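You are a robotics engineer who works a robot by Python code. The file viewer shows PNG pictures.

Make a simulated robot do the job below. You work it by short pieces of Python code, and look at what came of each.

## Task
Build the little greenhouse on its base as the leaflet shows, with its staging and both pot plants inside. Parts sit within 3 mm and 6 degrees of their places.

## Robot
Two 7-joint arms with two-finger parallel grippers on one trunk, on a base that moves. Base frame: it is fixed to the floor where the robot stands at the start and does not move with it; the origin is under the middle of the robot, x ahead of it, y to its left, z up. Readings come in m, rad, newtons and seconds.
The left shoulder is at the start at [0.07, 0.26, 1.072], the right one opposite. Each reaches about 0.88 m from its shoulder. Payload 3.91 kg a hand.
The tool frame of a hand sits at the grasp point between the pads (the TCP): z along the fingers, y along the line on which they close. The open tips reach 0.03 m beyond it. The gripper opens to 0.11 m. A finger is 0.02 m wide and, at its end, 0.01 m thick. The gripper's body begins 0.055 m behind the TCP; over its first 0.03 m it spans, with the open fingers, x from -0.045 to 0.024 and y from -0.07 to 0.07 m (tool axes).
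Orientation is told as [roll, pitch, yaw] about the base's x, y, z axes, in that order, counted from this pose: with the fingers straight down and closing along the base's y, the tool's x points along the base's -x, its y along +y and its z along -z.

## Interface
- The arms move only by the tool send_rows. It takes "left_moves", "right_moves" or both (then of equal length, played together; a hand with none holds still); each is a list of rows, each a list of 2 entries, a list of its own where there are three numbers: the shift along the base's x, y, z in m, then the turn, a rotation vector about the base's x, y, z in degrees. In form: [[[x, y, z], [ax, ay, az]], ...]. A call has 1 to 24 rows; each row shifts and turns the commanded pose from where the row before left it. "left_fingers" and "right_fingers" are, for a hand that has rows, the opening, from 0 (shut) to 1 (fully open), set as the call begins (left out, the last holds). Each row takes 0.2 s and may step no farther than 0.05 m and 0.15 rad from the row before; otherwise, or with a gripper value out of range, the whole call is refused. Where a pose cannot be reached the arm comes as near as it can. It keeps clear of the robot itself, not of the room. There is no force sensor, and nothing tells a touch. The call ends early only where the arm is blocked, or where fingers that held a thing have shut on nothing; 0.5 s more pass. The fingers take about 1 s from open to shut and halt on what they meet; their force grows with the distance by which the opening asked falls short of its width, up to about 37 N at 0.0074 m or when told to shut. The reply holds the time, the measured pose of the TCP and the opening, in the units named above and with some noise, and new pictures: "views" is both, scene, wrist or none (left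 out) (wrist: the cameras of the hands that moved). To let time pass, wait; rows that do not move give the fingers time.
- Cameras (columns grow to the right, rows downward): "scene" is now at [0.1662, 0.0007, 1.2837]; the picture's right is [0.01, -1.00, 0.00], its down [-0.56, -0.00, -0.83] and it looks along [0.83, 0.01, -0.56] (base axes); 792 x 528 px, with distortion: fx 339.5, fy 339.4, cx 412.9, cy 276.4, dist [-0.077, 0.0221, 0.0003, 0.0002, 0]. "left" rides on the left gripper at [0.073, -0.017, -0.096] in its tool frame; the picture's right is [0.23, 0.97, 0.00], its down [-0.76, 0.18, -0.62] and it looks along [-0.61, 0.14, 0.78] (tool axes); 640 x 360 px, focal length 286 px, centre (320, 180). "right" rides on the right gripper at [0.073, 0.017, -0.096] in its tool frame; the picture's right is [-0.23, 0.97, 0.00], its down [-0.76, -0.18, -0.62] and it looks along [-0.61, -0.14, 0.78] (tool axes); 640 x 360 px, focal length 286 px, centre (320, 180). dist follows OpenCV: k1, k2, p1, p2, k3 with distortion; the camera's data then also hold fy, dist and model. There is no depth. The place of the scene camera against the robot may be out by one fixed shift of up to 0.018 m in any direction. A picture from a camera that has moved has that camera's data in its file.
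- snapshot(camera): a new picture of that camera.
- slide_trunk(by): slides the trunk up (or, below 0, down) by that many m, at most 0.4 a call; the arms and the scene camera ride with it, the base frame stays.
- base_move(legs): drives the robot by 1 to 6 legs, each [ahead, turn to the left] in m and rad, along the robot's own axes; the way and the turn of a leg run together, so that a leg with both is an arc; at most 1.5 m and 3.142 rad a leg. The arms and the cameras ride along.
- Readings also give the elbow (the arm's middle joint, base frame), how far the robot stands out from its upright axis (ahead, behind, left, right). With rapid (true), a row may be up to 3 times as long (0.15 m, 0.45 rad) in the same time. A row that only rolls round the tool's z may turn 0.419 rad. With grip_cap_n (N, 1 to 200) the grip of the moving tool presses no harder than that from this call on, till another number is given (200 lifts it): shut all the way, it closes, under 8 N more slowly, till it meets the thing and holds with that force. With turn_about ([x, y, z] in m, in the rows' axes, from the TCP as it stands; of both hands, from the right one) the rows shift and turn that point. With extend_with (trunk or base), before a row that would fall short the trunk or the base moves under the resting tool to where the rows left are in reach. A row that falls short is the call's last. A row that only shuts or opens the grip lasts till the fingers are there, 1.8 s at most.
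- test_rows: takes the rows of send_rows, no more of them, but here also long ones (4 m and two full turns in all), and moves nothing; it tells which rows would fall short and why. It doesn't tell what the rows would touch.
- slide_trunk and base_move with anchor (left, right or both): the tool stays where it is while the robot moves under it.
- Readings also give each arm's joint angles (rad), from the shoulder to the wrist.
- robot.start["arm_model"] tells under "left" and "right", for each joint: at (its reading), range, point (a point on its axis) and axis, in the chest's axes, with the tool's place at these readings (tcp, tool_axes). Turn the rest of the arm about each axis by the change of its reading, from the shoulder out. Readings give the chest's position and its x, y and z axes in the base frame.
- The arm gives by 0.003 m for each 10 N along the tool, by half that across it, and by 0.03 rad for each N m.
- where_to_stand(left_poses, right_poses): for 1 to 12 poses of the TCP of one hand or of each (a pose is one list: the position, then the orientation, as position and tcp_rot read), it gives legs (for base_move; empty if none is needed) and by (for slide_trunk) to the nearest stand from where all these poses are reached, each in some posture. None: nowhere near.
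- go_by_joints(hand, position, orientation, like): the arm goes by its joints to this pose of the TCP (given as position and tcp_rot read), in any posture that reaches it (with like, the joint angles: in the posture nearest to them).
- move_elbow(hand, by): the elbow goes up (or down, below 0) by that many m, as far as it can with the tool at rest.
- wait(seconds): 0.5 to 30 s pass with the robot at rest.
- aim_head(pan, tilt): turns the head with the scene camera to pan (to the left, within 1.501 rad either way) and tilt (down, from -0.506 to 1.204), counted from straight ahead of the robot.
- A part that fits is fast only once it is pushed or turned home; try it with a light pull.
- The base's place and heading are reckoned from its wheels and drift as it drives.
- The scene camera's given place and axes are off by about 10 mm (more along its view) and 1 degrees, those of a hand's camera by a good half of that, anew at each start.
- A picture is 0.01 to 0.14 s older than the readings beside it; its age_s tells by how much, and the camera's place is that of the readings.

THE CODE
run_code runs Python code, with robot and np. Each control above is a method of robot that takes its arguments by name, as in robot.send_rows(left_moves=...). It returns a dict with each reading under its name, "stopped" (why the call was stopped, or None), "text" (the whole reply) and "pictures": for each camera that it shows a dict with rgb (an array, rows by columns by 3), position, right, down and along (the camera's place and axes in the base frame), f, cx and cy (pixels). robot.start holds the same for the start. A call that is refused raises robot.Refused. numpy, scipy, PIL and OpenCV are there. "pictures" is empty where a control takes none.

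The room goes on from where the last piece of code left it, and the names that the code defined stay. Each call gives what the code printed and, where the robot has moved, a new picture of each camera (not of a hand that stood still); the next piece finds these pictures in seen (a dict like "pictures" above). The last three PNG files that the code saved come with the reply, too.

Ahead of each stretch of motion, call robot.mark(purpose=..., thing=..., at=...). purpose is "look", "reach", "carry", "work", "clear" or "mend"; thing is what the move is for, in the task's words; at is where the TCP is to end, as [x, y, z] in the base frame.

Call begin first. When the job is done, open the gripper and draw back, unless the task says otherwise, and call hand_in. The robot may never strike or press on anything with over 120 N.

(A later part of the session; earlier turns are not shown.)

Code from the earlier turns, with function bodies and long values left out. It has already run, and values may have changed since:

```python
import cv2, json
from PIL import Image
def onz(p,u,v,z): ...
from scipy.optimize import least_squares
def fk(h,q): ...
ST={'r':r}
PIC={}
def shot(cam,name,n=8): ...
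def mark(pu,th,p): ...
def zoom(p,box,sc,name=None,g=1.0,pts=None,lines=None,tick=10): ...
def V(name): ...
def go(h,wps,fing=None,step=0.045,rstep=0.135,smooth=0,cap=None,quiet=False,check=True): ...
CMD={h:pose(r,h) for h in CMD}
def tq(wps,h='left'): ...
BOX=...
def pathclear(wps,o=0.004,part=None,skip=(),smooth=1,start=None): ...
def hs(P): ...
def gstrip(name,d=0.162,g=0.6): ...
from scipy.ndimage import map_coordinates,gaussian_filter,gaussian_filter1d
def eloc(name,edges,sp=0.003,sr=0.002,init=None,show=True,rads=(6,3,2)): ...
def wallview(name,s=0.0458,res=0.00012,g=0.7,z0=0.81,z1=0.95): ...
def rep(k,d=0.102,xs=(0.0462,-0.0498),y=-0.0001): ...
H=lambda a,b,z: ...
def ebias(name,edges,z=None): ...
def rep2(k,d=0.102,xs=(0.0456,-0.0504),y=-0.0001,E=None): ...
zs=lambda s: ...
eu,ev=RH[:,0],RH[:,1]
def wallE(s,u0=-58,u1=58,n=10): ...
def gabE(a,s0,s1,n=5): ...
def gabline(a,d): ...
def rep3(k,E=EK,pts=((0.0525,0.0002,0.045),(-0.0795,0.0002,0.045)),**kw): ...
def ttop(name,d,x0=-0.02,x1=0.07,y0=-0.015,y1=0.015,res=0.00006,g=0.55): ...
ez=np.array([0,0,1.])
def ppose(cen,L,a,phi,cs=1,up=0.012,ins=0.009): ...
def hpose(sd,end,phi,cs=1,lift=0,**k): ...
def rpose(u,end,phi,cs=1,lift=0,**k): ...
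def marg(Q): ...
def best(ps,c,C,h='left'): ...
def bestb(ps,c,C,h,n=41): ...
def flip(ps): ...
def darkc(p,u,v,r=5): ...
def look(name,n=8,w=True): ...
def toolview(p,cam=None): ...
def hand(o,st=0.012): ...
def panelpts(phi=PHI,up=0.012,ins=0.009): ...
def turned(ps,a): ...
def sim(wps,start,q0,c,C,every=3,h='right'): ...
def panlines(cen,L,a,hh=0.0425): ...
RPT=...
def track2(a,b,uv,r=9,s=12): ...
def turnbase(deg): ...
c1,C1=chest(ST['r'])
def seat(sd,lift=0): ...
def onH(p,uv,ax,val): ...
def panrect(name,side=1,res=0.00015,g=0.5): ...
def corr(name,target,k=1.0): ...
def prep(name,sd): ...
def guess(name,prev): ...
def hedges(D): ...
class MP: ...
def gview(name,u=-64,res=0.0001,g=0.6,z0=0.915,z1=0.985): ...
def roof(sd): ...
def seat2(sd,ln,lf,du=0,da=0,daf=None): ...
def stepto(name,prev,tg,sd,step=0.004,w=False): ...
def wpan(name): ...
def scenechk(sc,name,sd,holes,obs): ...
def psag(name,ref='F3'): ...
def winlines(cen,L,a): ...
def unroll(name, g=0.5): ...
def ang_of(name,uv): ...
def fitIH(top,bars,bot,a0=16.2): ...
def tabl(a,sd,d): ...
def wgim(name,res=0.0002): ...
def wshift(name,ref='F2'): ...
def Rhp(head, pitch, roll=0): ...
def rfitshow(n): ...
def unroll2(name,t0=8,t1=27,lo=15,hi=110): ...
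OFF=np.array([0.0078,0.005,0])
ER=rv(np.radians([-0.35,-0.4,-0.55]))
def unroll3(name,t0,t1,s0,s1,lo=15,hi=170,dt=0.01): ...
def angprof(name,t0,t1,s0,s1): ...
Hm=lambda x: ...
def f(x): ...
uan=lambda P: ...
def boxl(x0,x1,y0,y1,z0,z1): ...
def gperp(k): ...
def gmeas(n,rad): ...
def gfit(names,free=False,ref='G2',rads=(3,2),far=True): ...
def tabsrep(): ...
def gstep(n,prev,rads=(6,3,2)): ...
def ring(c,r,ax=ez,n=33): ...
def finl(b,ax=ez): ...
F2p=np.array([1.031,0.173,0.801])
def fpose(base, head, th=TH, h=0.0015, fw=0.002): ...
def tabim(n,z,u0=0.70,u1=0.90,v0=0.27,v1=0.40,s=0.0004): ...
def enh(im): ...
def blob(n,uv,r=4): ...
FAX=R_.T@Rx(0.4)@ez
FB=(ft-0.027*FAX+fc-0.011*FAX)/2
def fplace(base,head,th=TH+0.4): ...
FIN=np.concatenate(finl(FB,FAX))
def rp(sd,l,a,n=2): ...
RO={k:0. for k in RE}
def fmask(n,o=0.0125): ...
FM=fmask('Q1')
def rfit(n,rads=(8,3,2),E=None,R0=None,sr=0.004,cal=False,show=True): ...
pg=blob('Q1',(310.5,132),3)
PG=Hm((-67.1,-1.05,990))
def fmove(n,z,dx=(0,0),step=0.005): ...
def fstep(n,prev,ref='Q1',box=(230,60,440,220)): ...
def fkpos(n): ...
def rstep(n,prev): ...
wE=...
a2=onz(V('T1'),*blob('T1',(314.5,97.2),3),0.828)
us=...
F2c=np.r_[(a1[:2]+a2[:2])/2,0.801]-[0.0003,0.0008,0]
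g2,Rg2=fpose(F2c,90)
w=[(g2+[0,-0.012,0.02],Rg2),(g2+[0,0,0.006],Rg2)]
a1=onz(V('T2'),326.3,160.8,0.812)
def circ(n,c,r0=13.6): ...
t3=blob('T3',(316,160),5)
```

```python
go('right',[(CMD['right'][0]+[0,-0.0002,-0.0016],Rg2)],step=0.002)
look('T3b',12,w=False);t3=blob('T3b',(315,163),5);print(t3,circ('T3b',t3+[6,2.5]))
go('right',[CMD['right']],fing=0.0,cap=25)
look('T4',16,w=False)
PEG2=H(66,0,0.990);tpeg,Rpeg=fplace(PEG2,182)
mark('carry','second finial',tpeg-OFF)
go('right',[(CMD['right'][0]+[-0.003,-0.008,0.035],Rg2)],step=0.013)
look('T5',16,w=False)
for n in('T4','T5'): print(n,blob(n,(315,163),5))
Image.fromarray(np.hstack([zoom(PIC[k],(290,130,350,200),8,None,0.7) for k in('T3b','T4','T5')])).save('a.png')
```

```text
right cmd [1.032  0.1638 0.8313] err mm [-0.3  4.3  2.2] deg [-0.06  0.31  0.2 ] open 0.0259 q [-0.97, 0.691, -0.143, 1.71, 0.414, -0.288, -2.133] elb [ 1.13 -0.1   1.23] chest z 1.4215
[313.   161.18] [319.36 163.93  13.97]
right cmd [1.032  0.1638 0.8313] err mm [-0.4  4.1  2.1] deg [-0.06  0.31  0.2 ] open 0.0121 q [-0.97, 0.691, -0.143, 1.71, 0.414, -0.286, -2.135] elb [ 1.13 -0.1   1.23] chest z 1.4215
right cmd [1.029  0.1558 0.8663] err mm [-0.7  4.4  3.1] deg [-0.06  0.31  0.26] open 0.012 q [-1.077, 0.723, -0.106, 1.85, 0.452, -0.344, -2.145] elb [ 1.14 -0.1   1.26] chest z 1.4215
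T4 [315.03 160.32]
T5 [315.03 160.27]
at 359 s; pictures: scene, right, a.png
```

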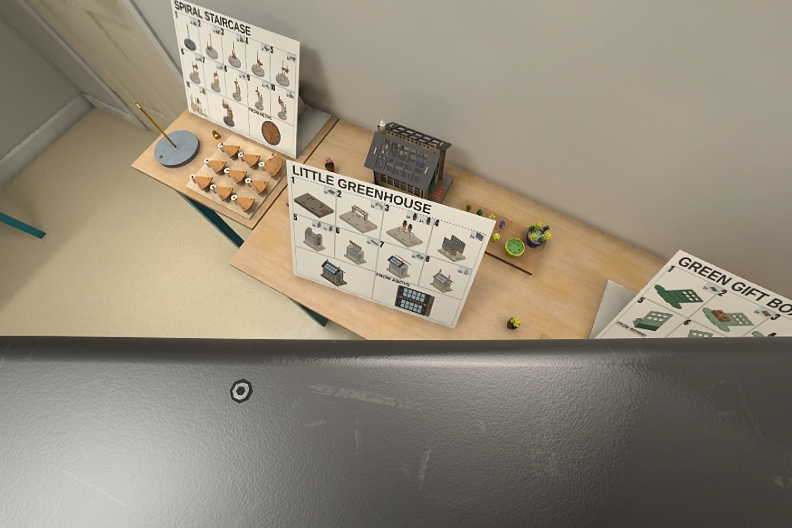

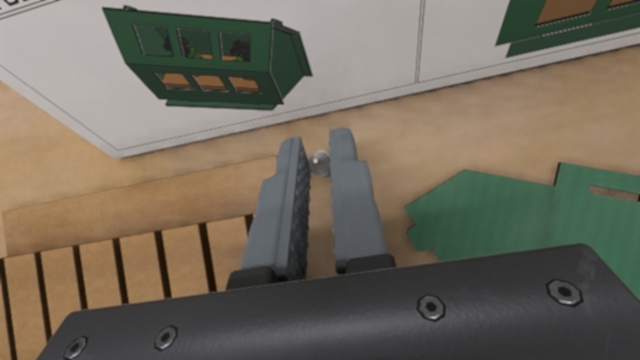

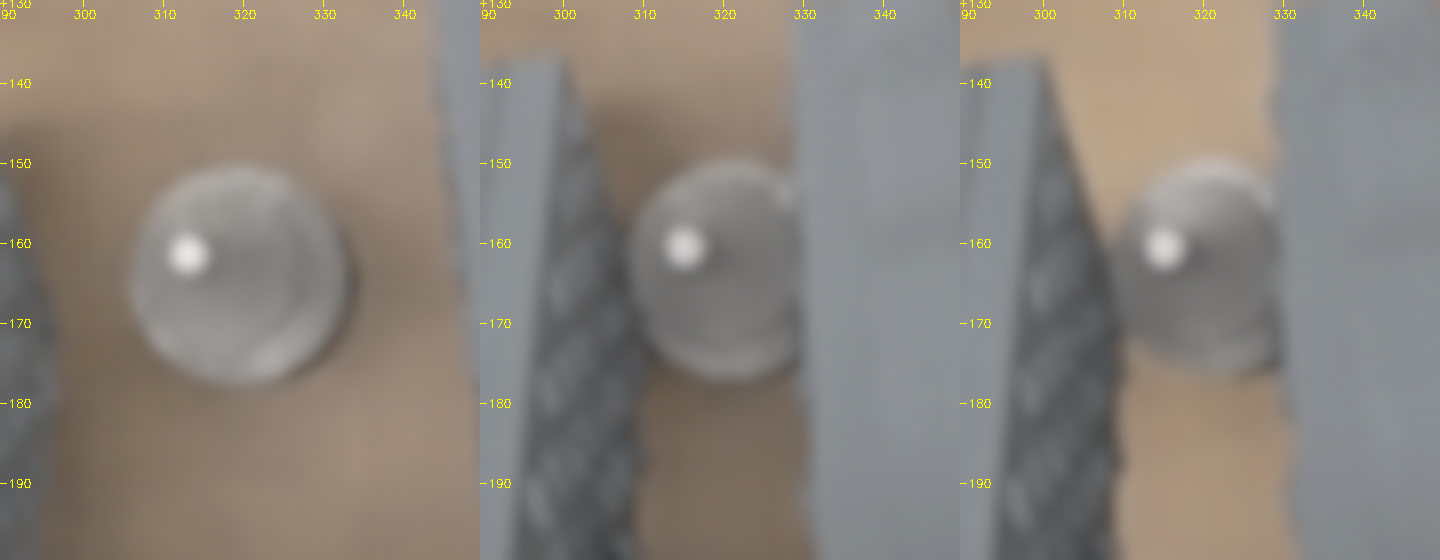

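```python
FM12=FM.copy()
m=np.zeros((360,640),'u1');cv2.fillPoly(m,[np.array([(262,143),(288,137),(298,172),(292,290),(198,298),(220,262),(244,182),(258,172)]),np.array([(341,124),(366,121),(375,155),(386,156),(416,250),(426,268),(358,280)]),np.array([(0,330),(72,308),(585,239),(640,290),(640,360),(0,360)])],1);cv2.circle(m,(290,52),17,1,-1)
FM26=cv2.dilate(m,np.ones((7,7),'u1'))
def mkRE(ea,hl=83):
    return {'f_end':(rp(1,-hl,40),rp(1,-hl,-41),-eu,10),'n_end':(rp(-1,-hl,40),rp(-1,-hl,-41),-eu,10),'f_end2':(rp(1,hl,40),rp(1,hl,-41),eu,12),'n_end2':(rp(-1,hl,40),rp(-1,hl,-41),eu,12),'f_eave':(rp(1,-80,ea),rp(1,80,ea),ev,16),'n_eave':(rp(-1,-80,ea),rp(-1,80,ea),-ev,24)}
RO1=dict(RO);RO.clear();FM=FM26
for ea in(-44.5,-43.5,-42.5):
    guess('Q9','Q5');rfit('Q9',E=mkRE(ea),sr=0.006)
    print([hs(onz(V('Q9'),*blob('Q9',u,11),0.9572)).tolist() for u in((351,47.5),(257.5,102),(433.5,198.5),(331,248.5))])
FM=FM12
HD2=175;tpeg,Rpeg=fplace(PEG2,HD2);Rc=ER.T@Rpeg
hv=tpeg-OFF+0.034*ez+0.028*eu
wF=[((0.96,0.135,0.90),Rhp(92,45)),((0.81,0.18,0.93),Rhp(102,38)),((0.68,0.31,1.005),Rhp(127,41)),((0.52,0.388,1.075),Rhp(166,48)),(hv,Rc)]
BOX.pop('fin2',None);BOX['finA']=(0.224,0.24,0.393,0.409,0.99,1.02)
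qe=sim(wF+[(tpeg-OFF,Rc)],CMD['right'],ST['r']['right_joint angles'],c1,C1,every=2)
print((c1+fk('right',qe)[2]@C1.T).round(3))
print(tq(wF+[(tpeg-OFF-[0.005,0,0.01],Rc)],'right'));pathclear(wF,0.012,FIN)
```

```text
{'f_end': (9, -0.79, 0.21), 'n_end': (9, 0.0, 0.16), 'f_end2': (10, -0.32, 0.14), 'n_end2': (4, -0.7, 0.0), 'f_eave': (16, 0.66, 0.32), 'n_eave': (11, 1.1, 0.19)}
Q9 fit [0.3247 0.3898 1.0686] d [6.6 6.  1.8] [-0.65 -0.52 -0.73] reading [1.4 2.2 1.4] [-0.39  0.31 -0.02]
[[-68.03, 43.47, 957.2], [-67.67, -44.79, 957.2], [66.49, 44.31, 957.2], [66.25, -46.3, 957.2]]
{'f_end': (9, -0.51, 0.13), 'n_end': (9, 0.19, 0.13), 'f_end2': (10, -0.14, 0.11), 'n_end2': (4, -0.49, 0.04), 'f_eave': (16, 0.3, 0.17), 'n_eave': (11, 0.51, 0.23)}
Q9 fit [0.3252 0.3892 1.0678] d [7.1 5.5 1.1] [-0.53 -0.3  -0.81] reading [1.4 2.2 1.4] [-0.39  0.31 -0.02]
[[-67.8, 43.24, 957.2], [-67.48, -44.88, 957.2], [66.5, 43.79, 957.2], [66.1, -46.48, 957.2]]
{'f_end': (9, -0.11, 0.06), 'n_end': (9, 0.3, 0.07), 'f_end2': (10, 0.11, 0.12), 'n_end2': (4, -0.15, 0.05), 'f_eave': (16, -0.0, 0.06), 'n_eave': (11, -0.01, 0.3)}
Q9 fit [0.3256 0.3887 1.067 ] d [7.5 4.9 0.3] [-0.41 -0.07 -0.92] reading [1.4 2.2 1.4] [-0.39  0.31 -0.02]
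[[-67.52, 43.04, 957.2], [-67.27, -44.91, 957.2], [66.51, 43.25, 957.2], [65.91, -46.63, 957.2]]
worst 0.0 19
[-1.06  0.69 -0.22  1.95  0.62 -0.38 -2.29] elb [ 1.14 -0.12  1.25] wr [0.99 0.02 1.02] clr [0.279]
[-0.92  0.69 -0.48  2.08  0.89 -0.43 -2.56] elb [ 1.12 -0.1   1.22] wr [0.92 0.01 1.04] clr [0.284]
[-0.74  0.62 -0.61  2.16  0.96 -0.48 -2.81] elb [ 1.09 -0.09  1.17] wr [0.86 0.03 1.05] clr [0.264]
[-0.52  0.7  -0.7   2.24  0.9  -0.68 -2.88] elb [ 1.08 -0.02  1.15] wr [0.82 0.09 1.08] clr [0.218]
[-0.22  0.86 -0.78  2.26  0.58 -0.89 -2.63] elb [1.07 0.08 1.16] wr [0.78 0.16 1.11] clr [0.17]
[ 0.19  0.98 -0.88  2.21 -0.11 -0.91 -2.05] elb [1.05 0.19 1.2 ] wr [0.75 0.23 1.15] clr [0.123]
[ 0.55  0.92 -0.92  2.09 -0.65 -0.71 -1.77] elb [1.   0.25 1.22] wr [0.7  0.29 1.18] clr [0.128]
[ 0.8   0.77 -0.96  1.87 -0.92 -0.46 -1.82] elb [0.93 0.3  1.23] wr [0.65 0.35 1.21] clr [0.137]
[ 0.92  0.56 -1.02  1.59 -0.97 -0.39 -1.95] elb [0.84 0.32 1.23] wr [0.56 0.38 1.21] clr [0.132]
[ 0.96  0.36 -1.09  1.27 -0.88 -0.33 -2.14] elb [0.76 0.31 1.23] wr [0.49 0.39 1.17] clr [0.124]
[ 0.96  0.36 -1.09  1.27 -0.88 -0.33 -2.14] elb [0.76 0.31 1.23] wr [0.49 0.39 1.17] clr [0.124]
[[ 0.75  -0.046  1.422]
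 [ 0.813 -0.012  1.422]
 [ 0.807  0.084  1.361]
 [ 0.762  0.309  1.226]
 [ 0.55   0.406  1.216]
 [ 0.491  0.389  1.168]
 [ 0.455  0.392  1.126]]
ok
  clear hridge 24.1 at [0.397 0.4   1.057]
  clear rack 25.9 at [1.02  0.153 0.87 ]
  clear table 36.6 at [1.02  0.153 0.87 ]
  clear gift 39.2 at [1.02  0.153 0.87 ]
at 359 s; pictures: scene
```

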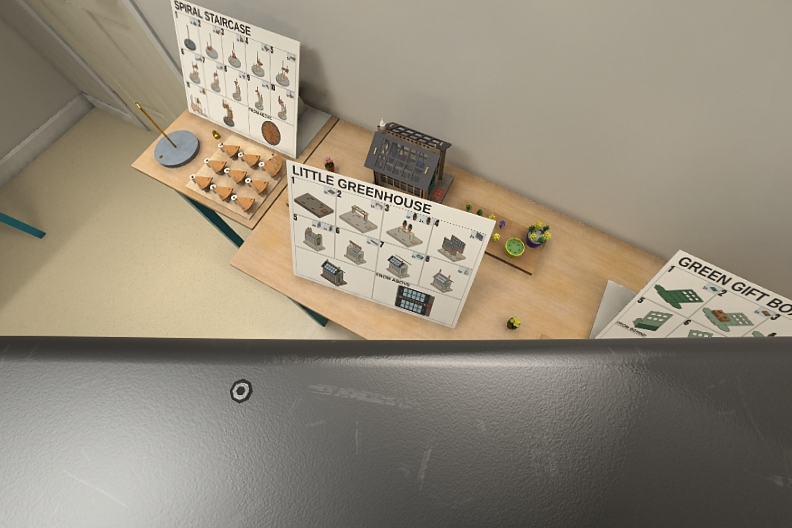

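```python
RE=mkRE(-41.6,82.3);RO.clear()
FM=FM26;rfit('Q9',sr=0.006,cal=True);FM=FM12
for n in('Q1','Q2','Q4','Q5','Q6','Q7'):
    R0=PIC[n]['tool'][1]@PIC['Q9']['tool'][1].T@PIC['Q9']['fit'][1];rfit(n,R0=R0,sr=0.002,show=False,rads=(5,3,2));t_,R_=PIC[n]['fit']
    if n=='Q1': PG=onz(V('Q1'),*pg,0.9985);PG[2]=0.99;print('peg',hs(PG))
    print(n,((t_-PIC[n]['cmd'][0])*1000).round(1),'foot - peg',(hs(t_+R_@FB)-hs(PG)).round(2))
mark('carry','second finial',tpeg-OFF)
go('right',wF,step=0.04,rstep=0.12,smooth=1)
p=look('U1',16);sc=shot('scene','scU1',12);guess('U1','Q9')
R0=PIC['U1']['tool'][1]@PIC['Q9']['tool'][1].T@PIC['Q9']['fit'][1];rfit('U1',R0=R0,sr=0.003)
print(blob('U1',(315,160.3),5))
zoom(V('U1'),(200,0,440,230),5,'a.png',0.7,lines=[[np.array(e[:2]) for e in RE.values()],[ring(PEG2+dz*ez,0.002) for dz in(0,0.0085)]],tick=20)
zoom(V('U1'),(290,100,340,150),20,'b.png',0.7)
```

```text
{'f_end': (9, -0.1, 0.08), 'n_end': (9, 0.3, 0.06), 'f_end2': (10, 0.2, 0.11), 'n_end2': (4, -0.15, 0.08), 'f_eave': (16, -0.1, 0.1), 'n_eave': (10, -0.1, 0.26)}
Q9 fit [0.3255 0.3887 1.0653] d [ 7.5  5.  -1.5] [-0.45  0.02 -0.95] reading [1.4 2.2 1.4] [-0.39  0.31 -0.02]
peg [-66.18  -0.75 990.  ]
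Q1 [ 4.6  6.7 -1.4] foot - peg [22.83 -0.42 24.72]
Q2 [6.7 7.9 0. ] foot - peg [0.68 0.75 9.91]
Q4 [ 6.3  8.4 -0.2] foot - peg [0.57 1.33 7.08]
Q5 [ 5.9  7.7 -0.8] foot - peg [0.3  0.37 3.44]
Q6 [6.1 7.5 0.1] foot - peg [0.97 0.27 1.43]
Q7 [6.  7.4 2.3] foot - peg [0.7  0.23 1.14]
right cmd [0.3968 0.4004 1.057 ] err mm [-1.6  0.7  1.4] deg [-0.23 -0.02  0.21] open 0.012 q [0.901, 0.386, -0.86, 1.377, -1.08, -0.424, -2.136] elb [0.78 0.3  1.22] chest z 1.4221
{'n_end': (2, 0.21, 0.05), 'f_end2': (4, 0.12, 0.26), 'f_eave': (11, -0.07, 0.08), 'n_eave': (24, 0.01, 0.08)}
U1 fit [0.3998 0.4032 1.0547] d [ 3.   2.9 -2.3] [-0.34 -0.24 -0.59] reading [-1.6  2.  -1. ] [-0.32 -0.01  0.28]
[315.12 159.74]
at 365 s; pictures: scene, right, a.png, b.png
```

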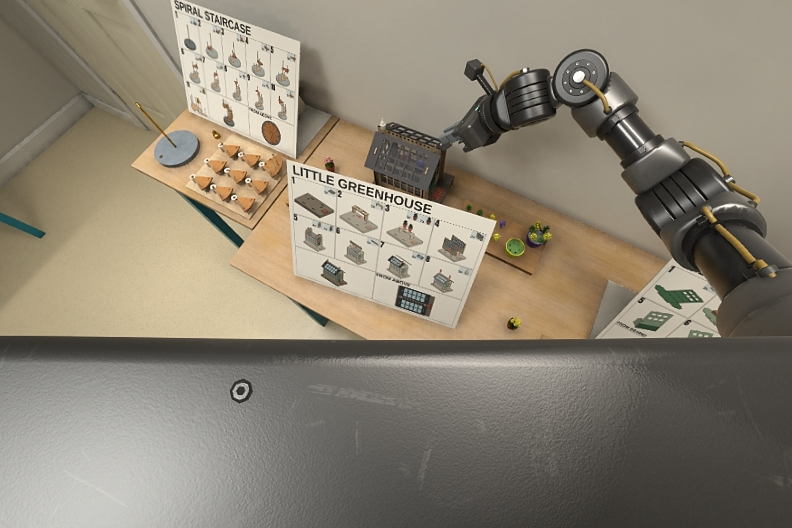

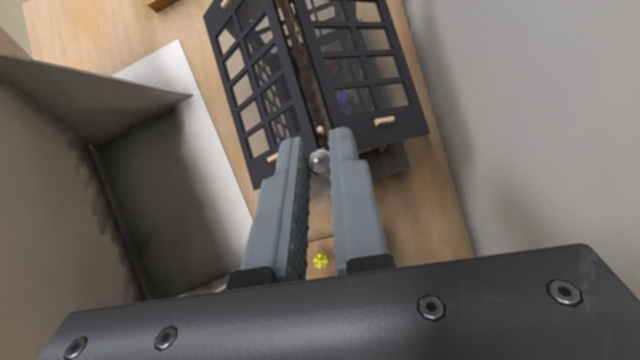

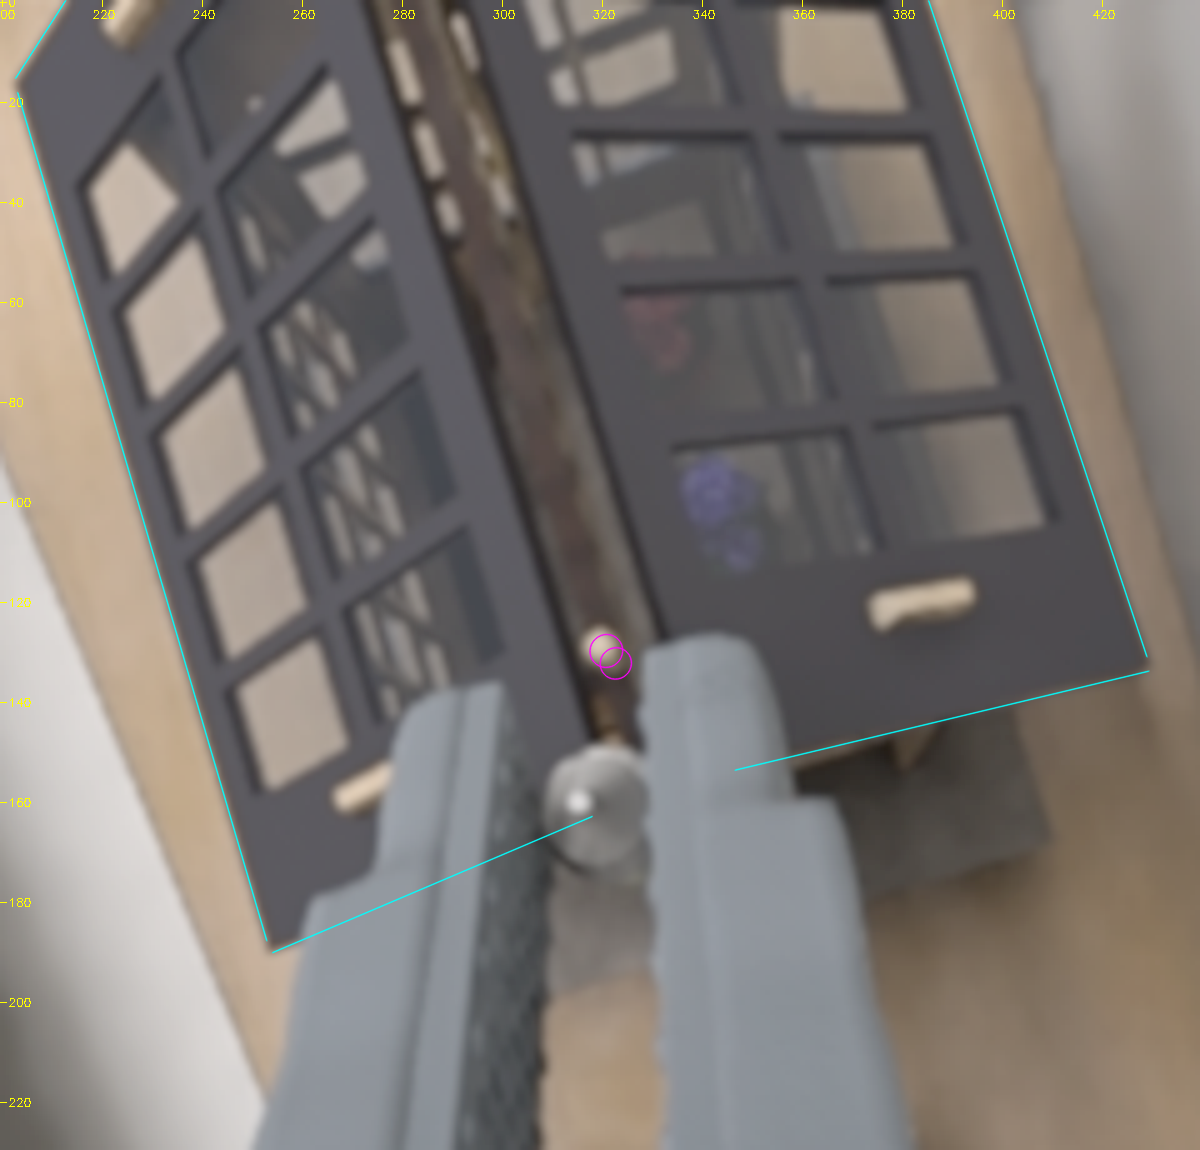

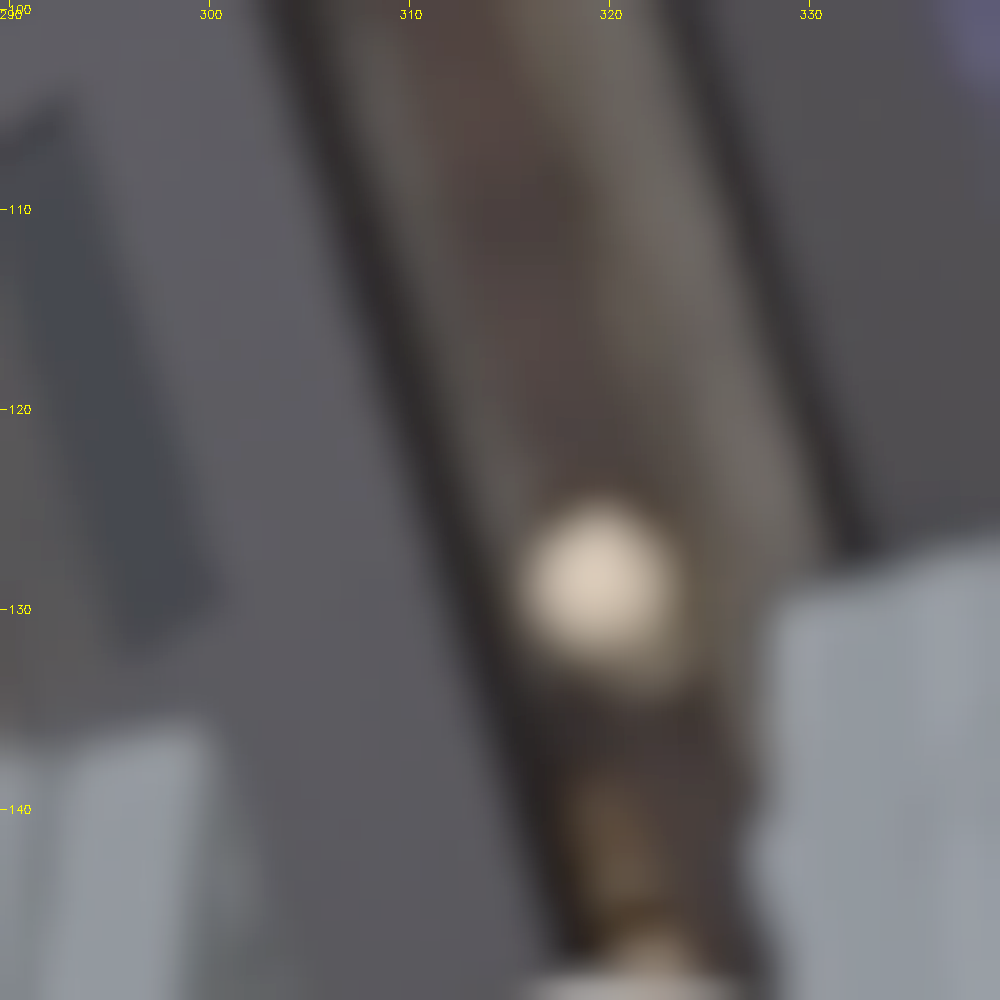

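```python
for k in('f_end2','n_end2'): RE[k]=RE[k][:3]+(30,)
rfit('U1',R0=R0,sr=0.003,cal=True)
pg2=blob('U1',(319.4,128.7),5);PG=onz(V('U1'),*pg2,0.9985);PG[2]=0.99;t_,R_=PIC['U1']['fit'];print(pg2,hs(PG),hs(t_+R_@FB)-hs(PG),R_@FAX)
fmove('U1',1.0065,dx=(0,0.2),step=0.006)
def ustep(n,prev):
    fstep(n,prev,ref='U1',box=(235,90,455,240));sc=shot('scene','sc'+n,16);print('fk',((fkpos(n)-PIC[n]['cmd'][0])*1000).round(1))
    Image.fromarray(np.vstack([zoom(PIC[k],(365,110,460,162),11,None,0.6,tick=5) for k in('scQ9','sc'+n)])).save('b.png')
ustep('U2','U1')
```

```text
{'n_end': (2, 0.2, 0.05), 'f_end2': (11, 0.01, 0.27), 'f_eave': (11, -0.08, 0.1), 'n_eave': (24, -0.01, 0.07)}
U1 fit [0.3999 0.4032 1.0547] d [ 3.1  2.9 -2.3] [-0.34 -0.23 -0.57] reading [-1.6  2.  -1. ] [-0.32 -0.01  0.28]
[319.37 128.49] [ 65.1   -0.58 990.  ] [24.03 -1.36 31.74] [ 0.0029 -0.0002  1.    ]
right cmd [0.3727 0.4011 1.0418] err mm [-0.7  4.3  1.2] deg [-0.32 -0.01  0.28] open 0.012 q [0.916, 0.328, -0.89, 1.269, -1.025, -0.412, -2.201] elb [0.76 0.3  1.22] chest z 1.4209
{'n_end': (4, 0.07, 0.09), 'f_end2': (9, 0.17, 0.22), 'n_end2': (1, -0.5, 0.0), 'f_eave': (12, -0.0, 0.04), 'n_eave': (23, -0.09, 0.08)}
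U2 fit [0.3791 0.4075 1.0412] d [ 6.4  6.4 -0.6] [-0.34 -0.16 -0.63] reading [-0.3  4.4  1.4] [-0.31  0.05  0.28]
foot - peg [ 3.41  3.6  18.23] axis [ 0.0042 -0.0002  1.    ] tip px [315.16 159.79]
fk [0.5 5.  1.2]
at 366 s; pictures: scene, right, a.png, b.png
```

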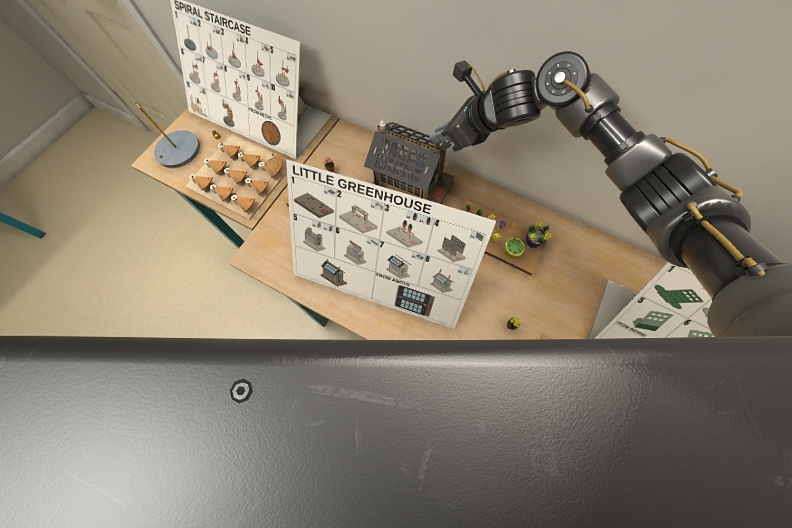

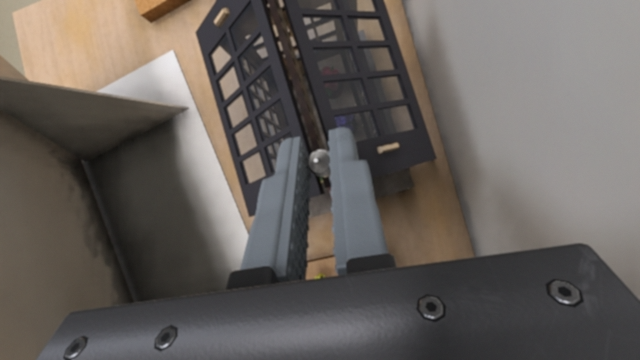

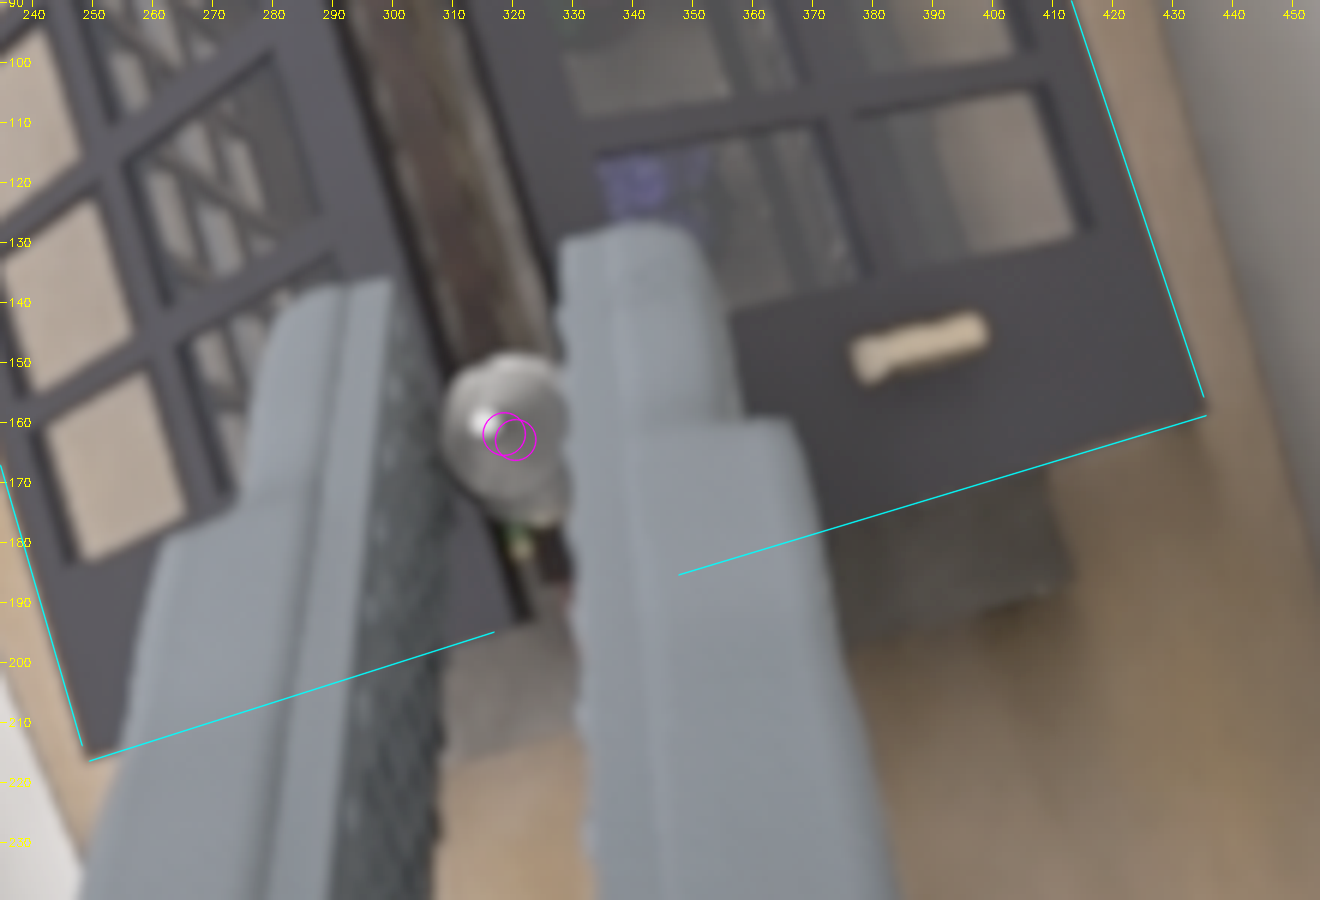

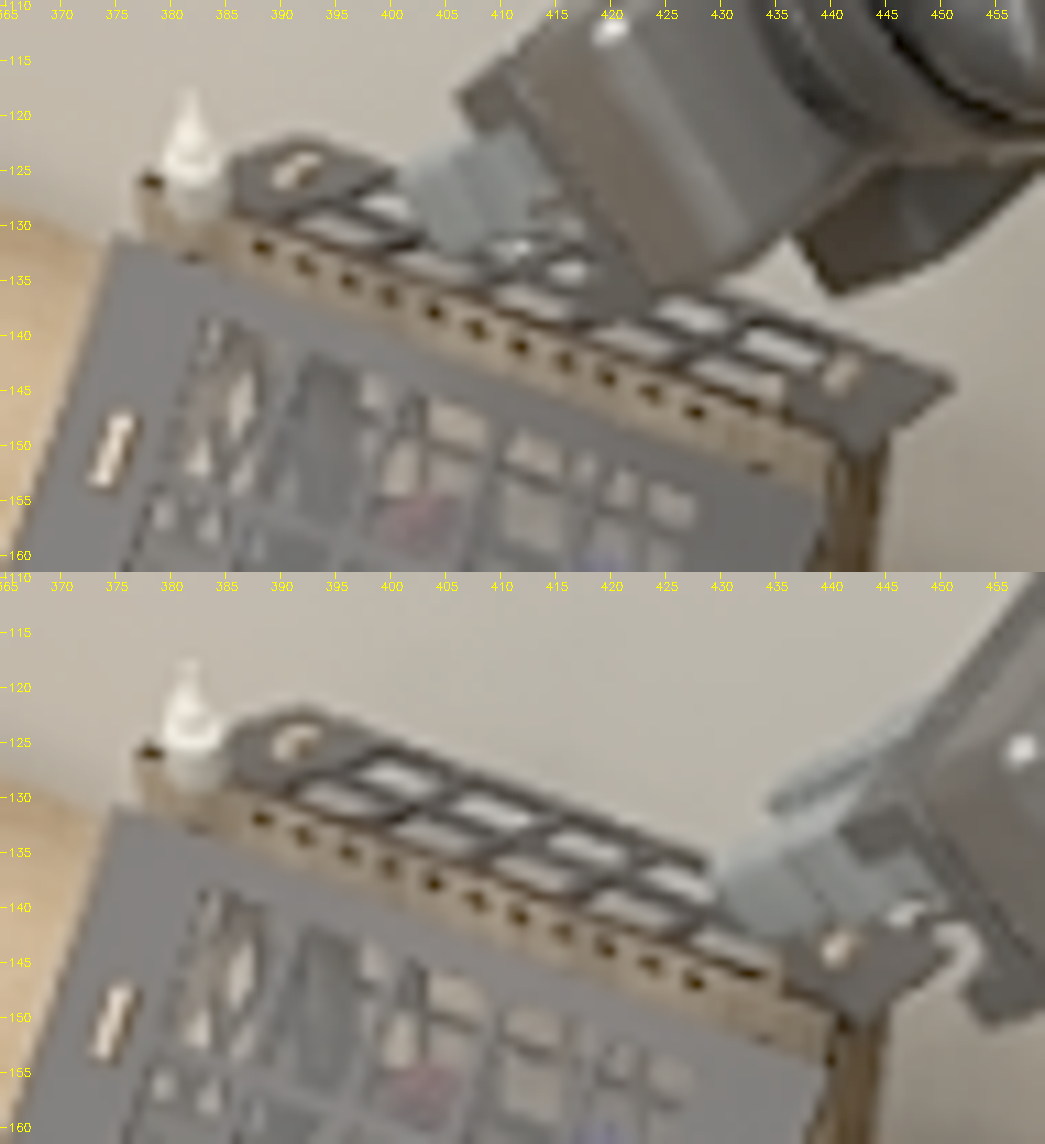

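```python
print('ridge near end corner',hs(onz(V('U2'),325.5,187.2,0.99)),'far end (Q1)',hs(onz(V('Q1'),303.9,114.9,0.99)))
fmove('U2',1.0037,dx=(0.5,0.6),step=0.0015)
ustep('U3','U2')
```

```text
ridge near end corner [ 79.64  -1.98 990.  ] far end (Q1) [-79.41  -0.19 990.  ]
right cmd [0.3699 0.398  1.0372] err mm [0.5 3.9 1.2] deg [-0.32 -0.07  0.22] open 0.012 q [0.909, 0.321, -0.897, 1.26, -1.011, -0.415, -2.21] elb [0.76 0.3  1.21] chest z 1.4216
{'n_end': (4, 0.12, 0.12), 'f_end2': (10, 0.13, 0.19), 'n_end2': (3, -0.22, 0.05), 'f_eave': (12, 0.0, 0.06), 'n_eave': (23, -0.08, 0.14)}
U3 fit [0.3756 0.4047 1.0359] d [ 5.7  6.7 -1.4] [-0.35 -0.26 -0.65] reading [0.4 3.9 1.3] [-0.32 -0.07  0.22]
foot - peg [-0.15  0.95 12.9 ] axis [ 0.0025 -0.      1.    ] tip px [315.07 159.77]
fk [-0.1  4.5 -0.2]
at 368 s; pictures: scene, right, a.png, b.png
```

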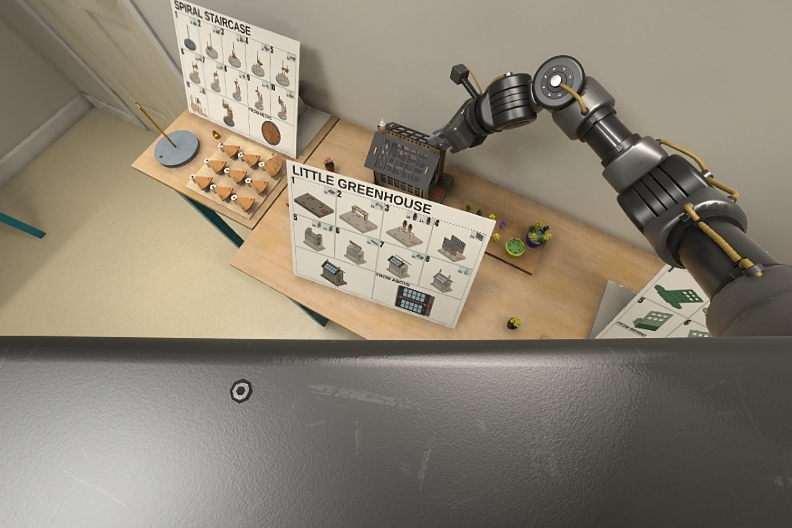

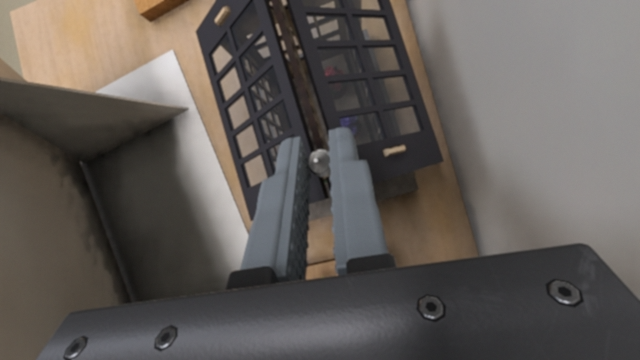

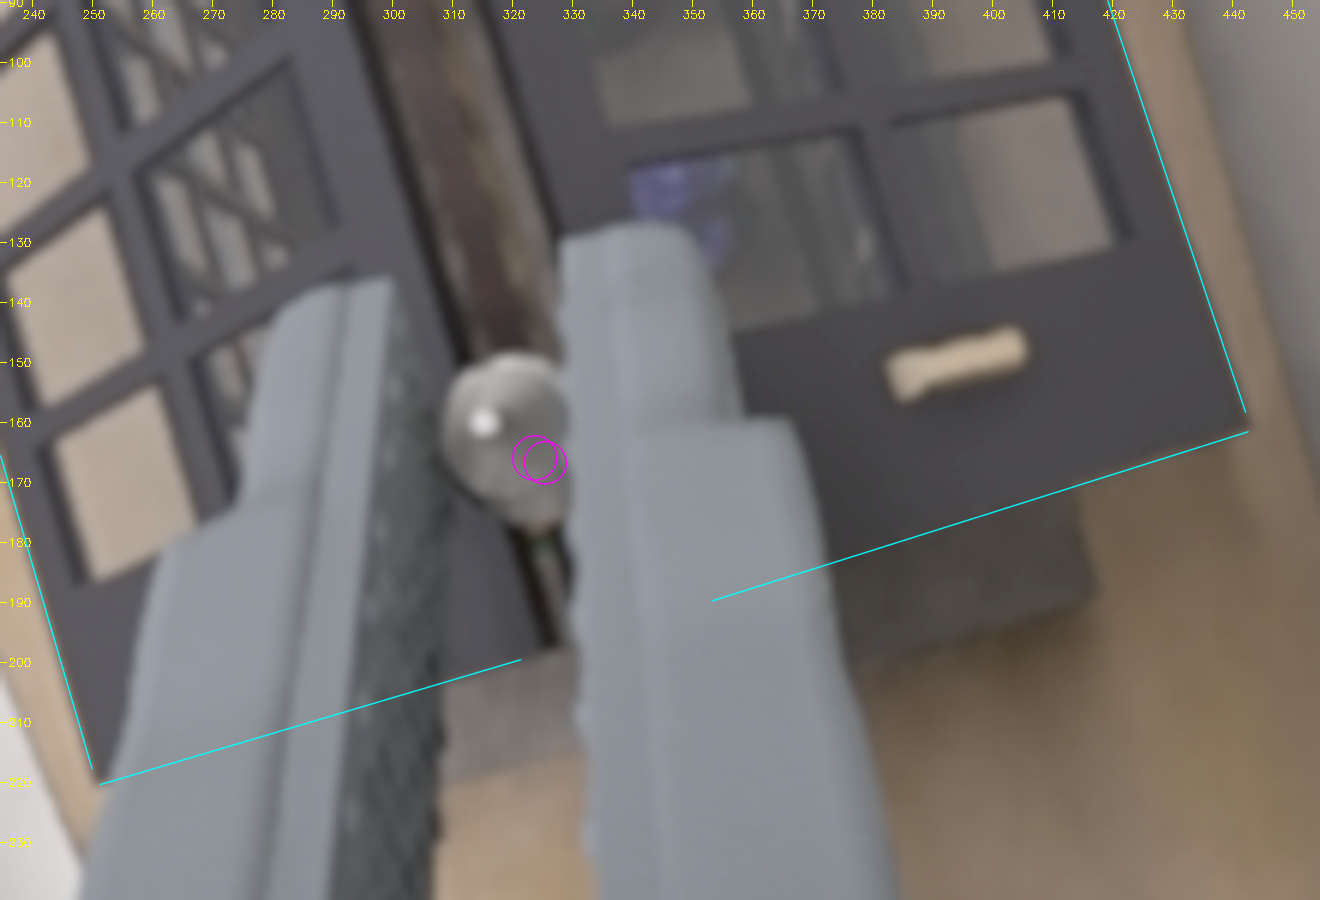

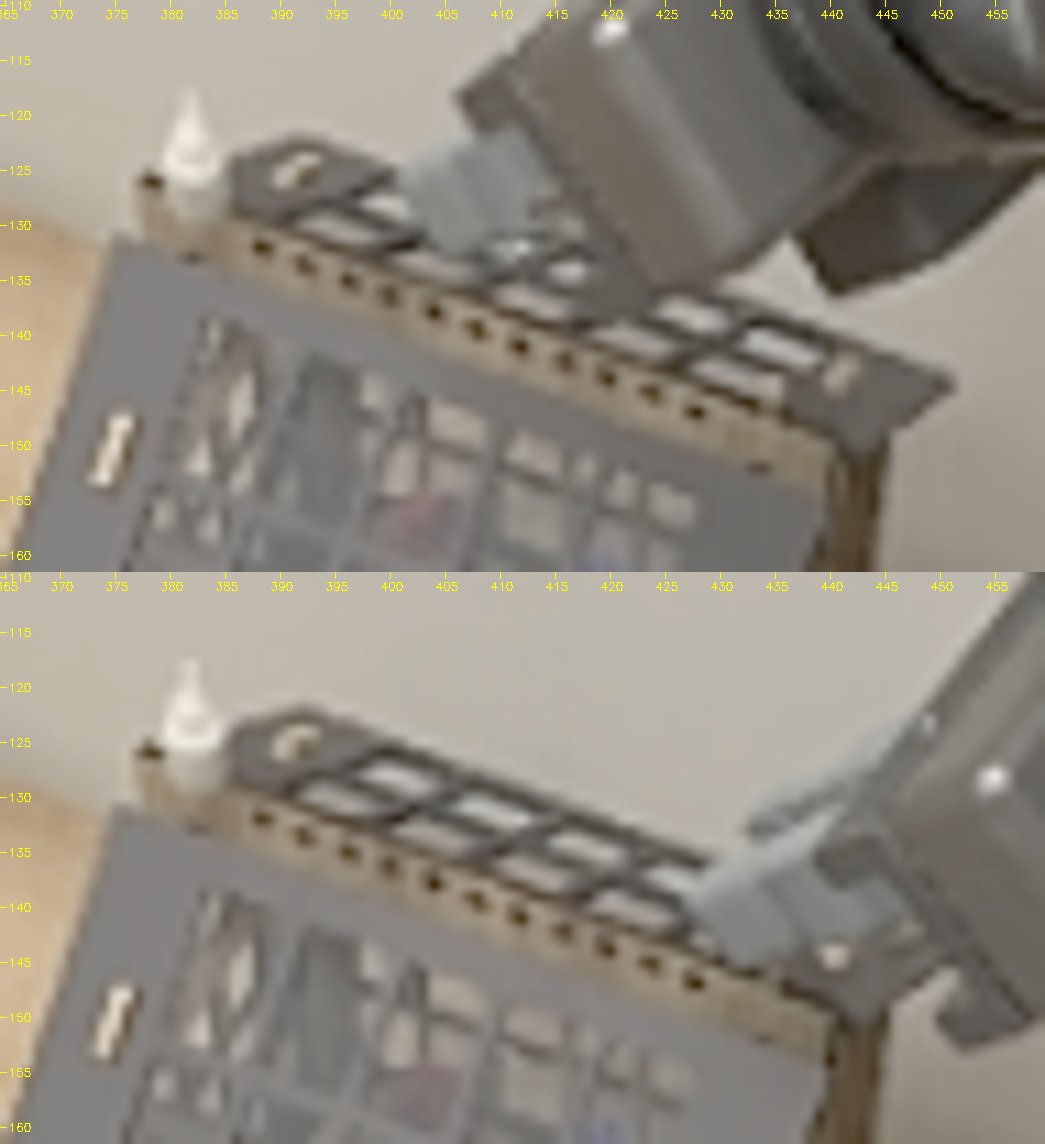

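```python
fmove('U3',0.9975,dx=(0.55,0.55),step=0.0014)
ustep('U4','U3')
```

```text
right cmd [0.3706 0.3976 1.0318] err mm [-0.4  3.7  2. ] deg [-0.31  0.05  0.28] open 0.012 q [0.902, 0.319, -0.901, 1.257, -0.998, -0.414, -2.218] elb [0.76 0.3  1.21] chest z 1.4216
{'n_end': (4, 0.15, 0.09), 'f_end2': (9, 0.17, 0.11), 'n_end2': (3, -0.32, 0.05), 'f_eave': (12, -0.03, 0.1), 'n_eave': (23, -0.07, 0.16)}
U4 fit [0.3759 0.4036 1.0313] d [ 5.2  6.  -0.5] [-0.31 -0.26 -0.67] reading [-0.3  3.8  2. ] [-0.28 -0.07  0.3 ]
foot - peg [ 0.07 -0.11  8.31] axis [ 0.0025 -0.0008  1.    ] tip px [315.1  159.78]
fk [-1.7  3.4  1. ]
at 370 s; pictures: scene, right, a.png, b.png
```

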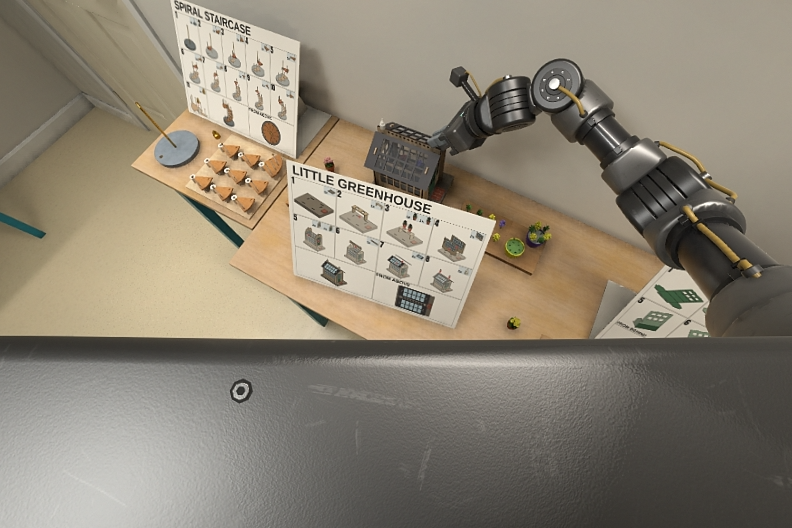

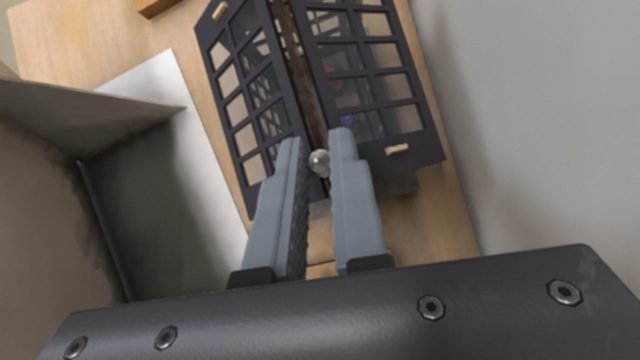

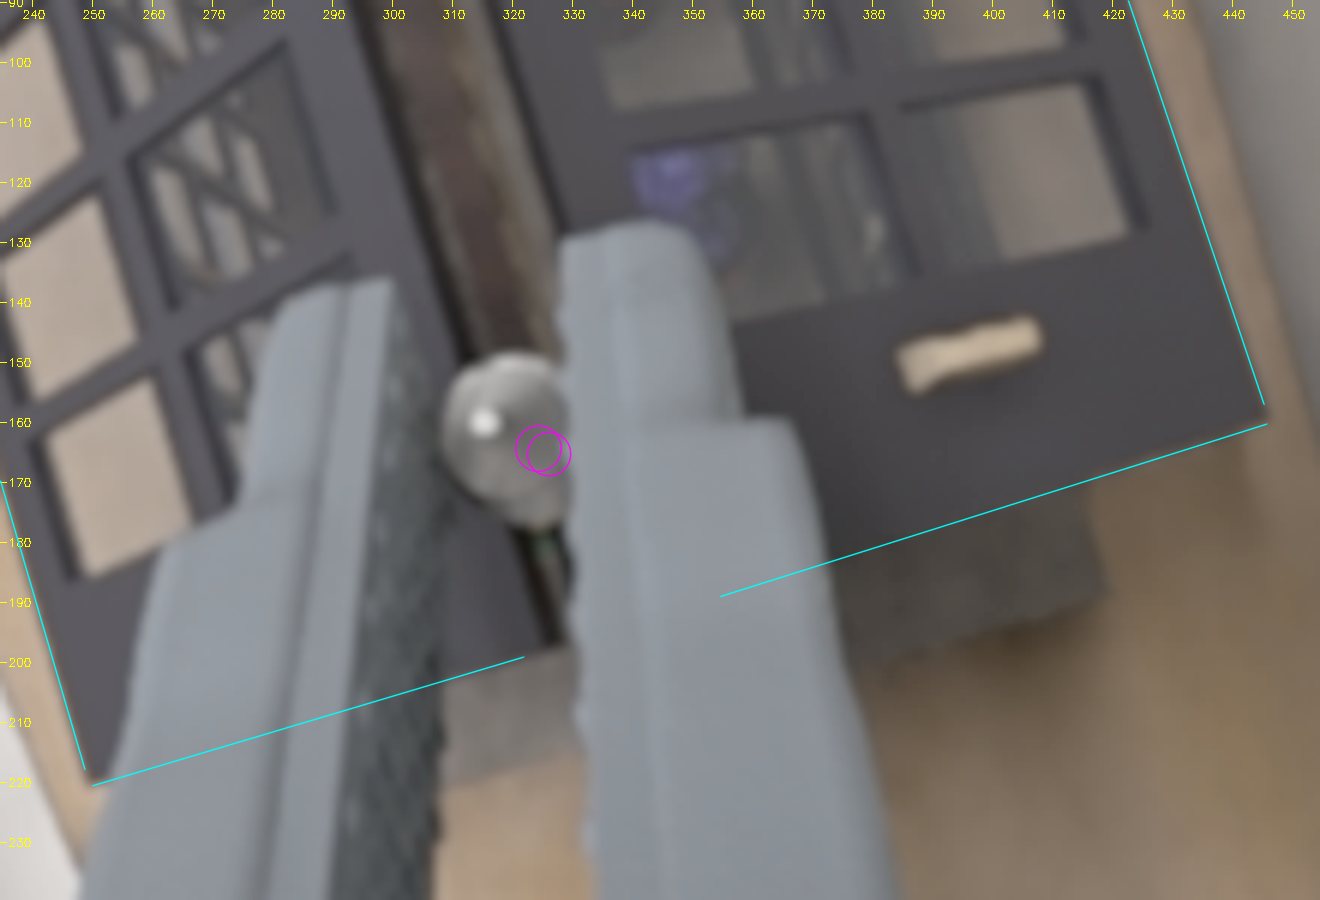

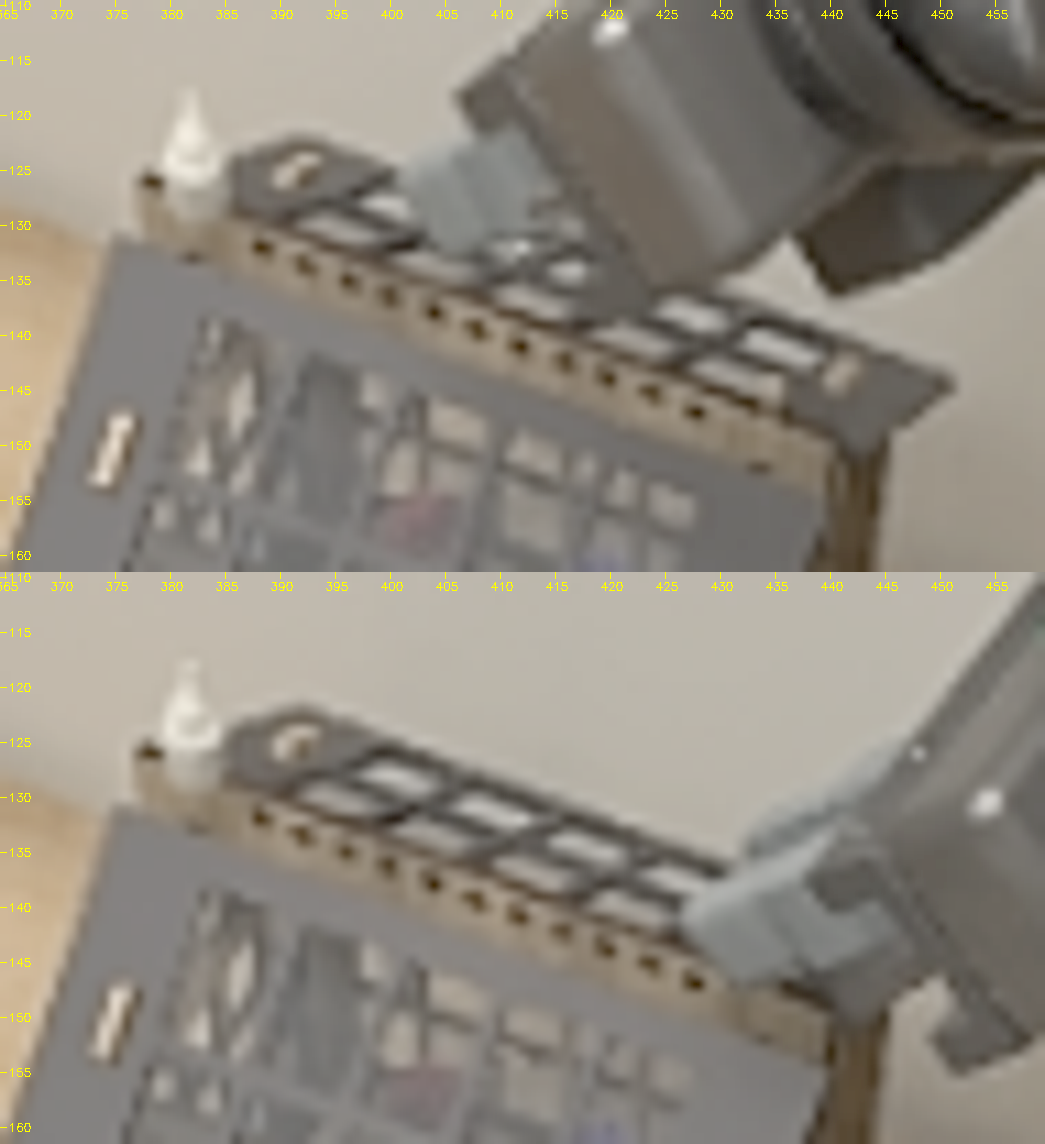

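```python
mark('work','second finial',CMD['right'][0]-0.009*ez)
fmove('U4',0.9943,dx=(0.3,0.45),step=0.0014)
ustep('U5','U4')
```

```text
right cmd [0.3708 0.3982 1.0278] err mm [-0.9  4.2  2. ] deg [-0.27  0.04  0.24] open 0.012 q [0.902, 0.318, -0.904, 1.243, -0.99, -0.405, -2.231] elb [0.76 0.3  1.21] chest z 1.4216
{'n_end': (3, 0.12, 0.1), 'f_end2': (8, 0.08, 0.14), 'n_end2': (1, -0.49, 0.0), 'f_eave': (12, -0.08, 0.06), 'n_eave': (24, -0.07, 0.09)}
U5 fit [0.3761 0.4054 1.0279] d [5.2 7.2 0.1] [-0.3  -0.15 -0.63] reading [-0.9  4.2  2.1] [-0.27  0.04  0.24]
foot - peg [0.27 1.62 4.94] axis [ 0.0044 -0.0009  1.    ] tip px [315.21 159.77]
fk [-1.5  5.1  2.1]
at 371 s; pictures: scene, right, a.png, b.png
```

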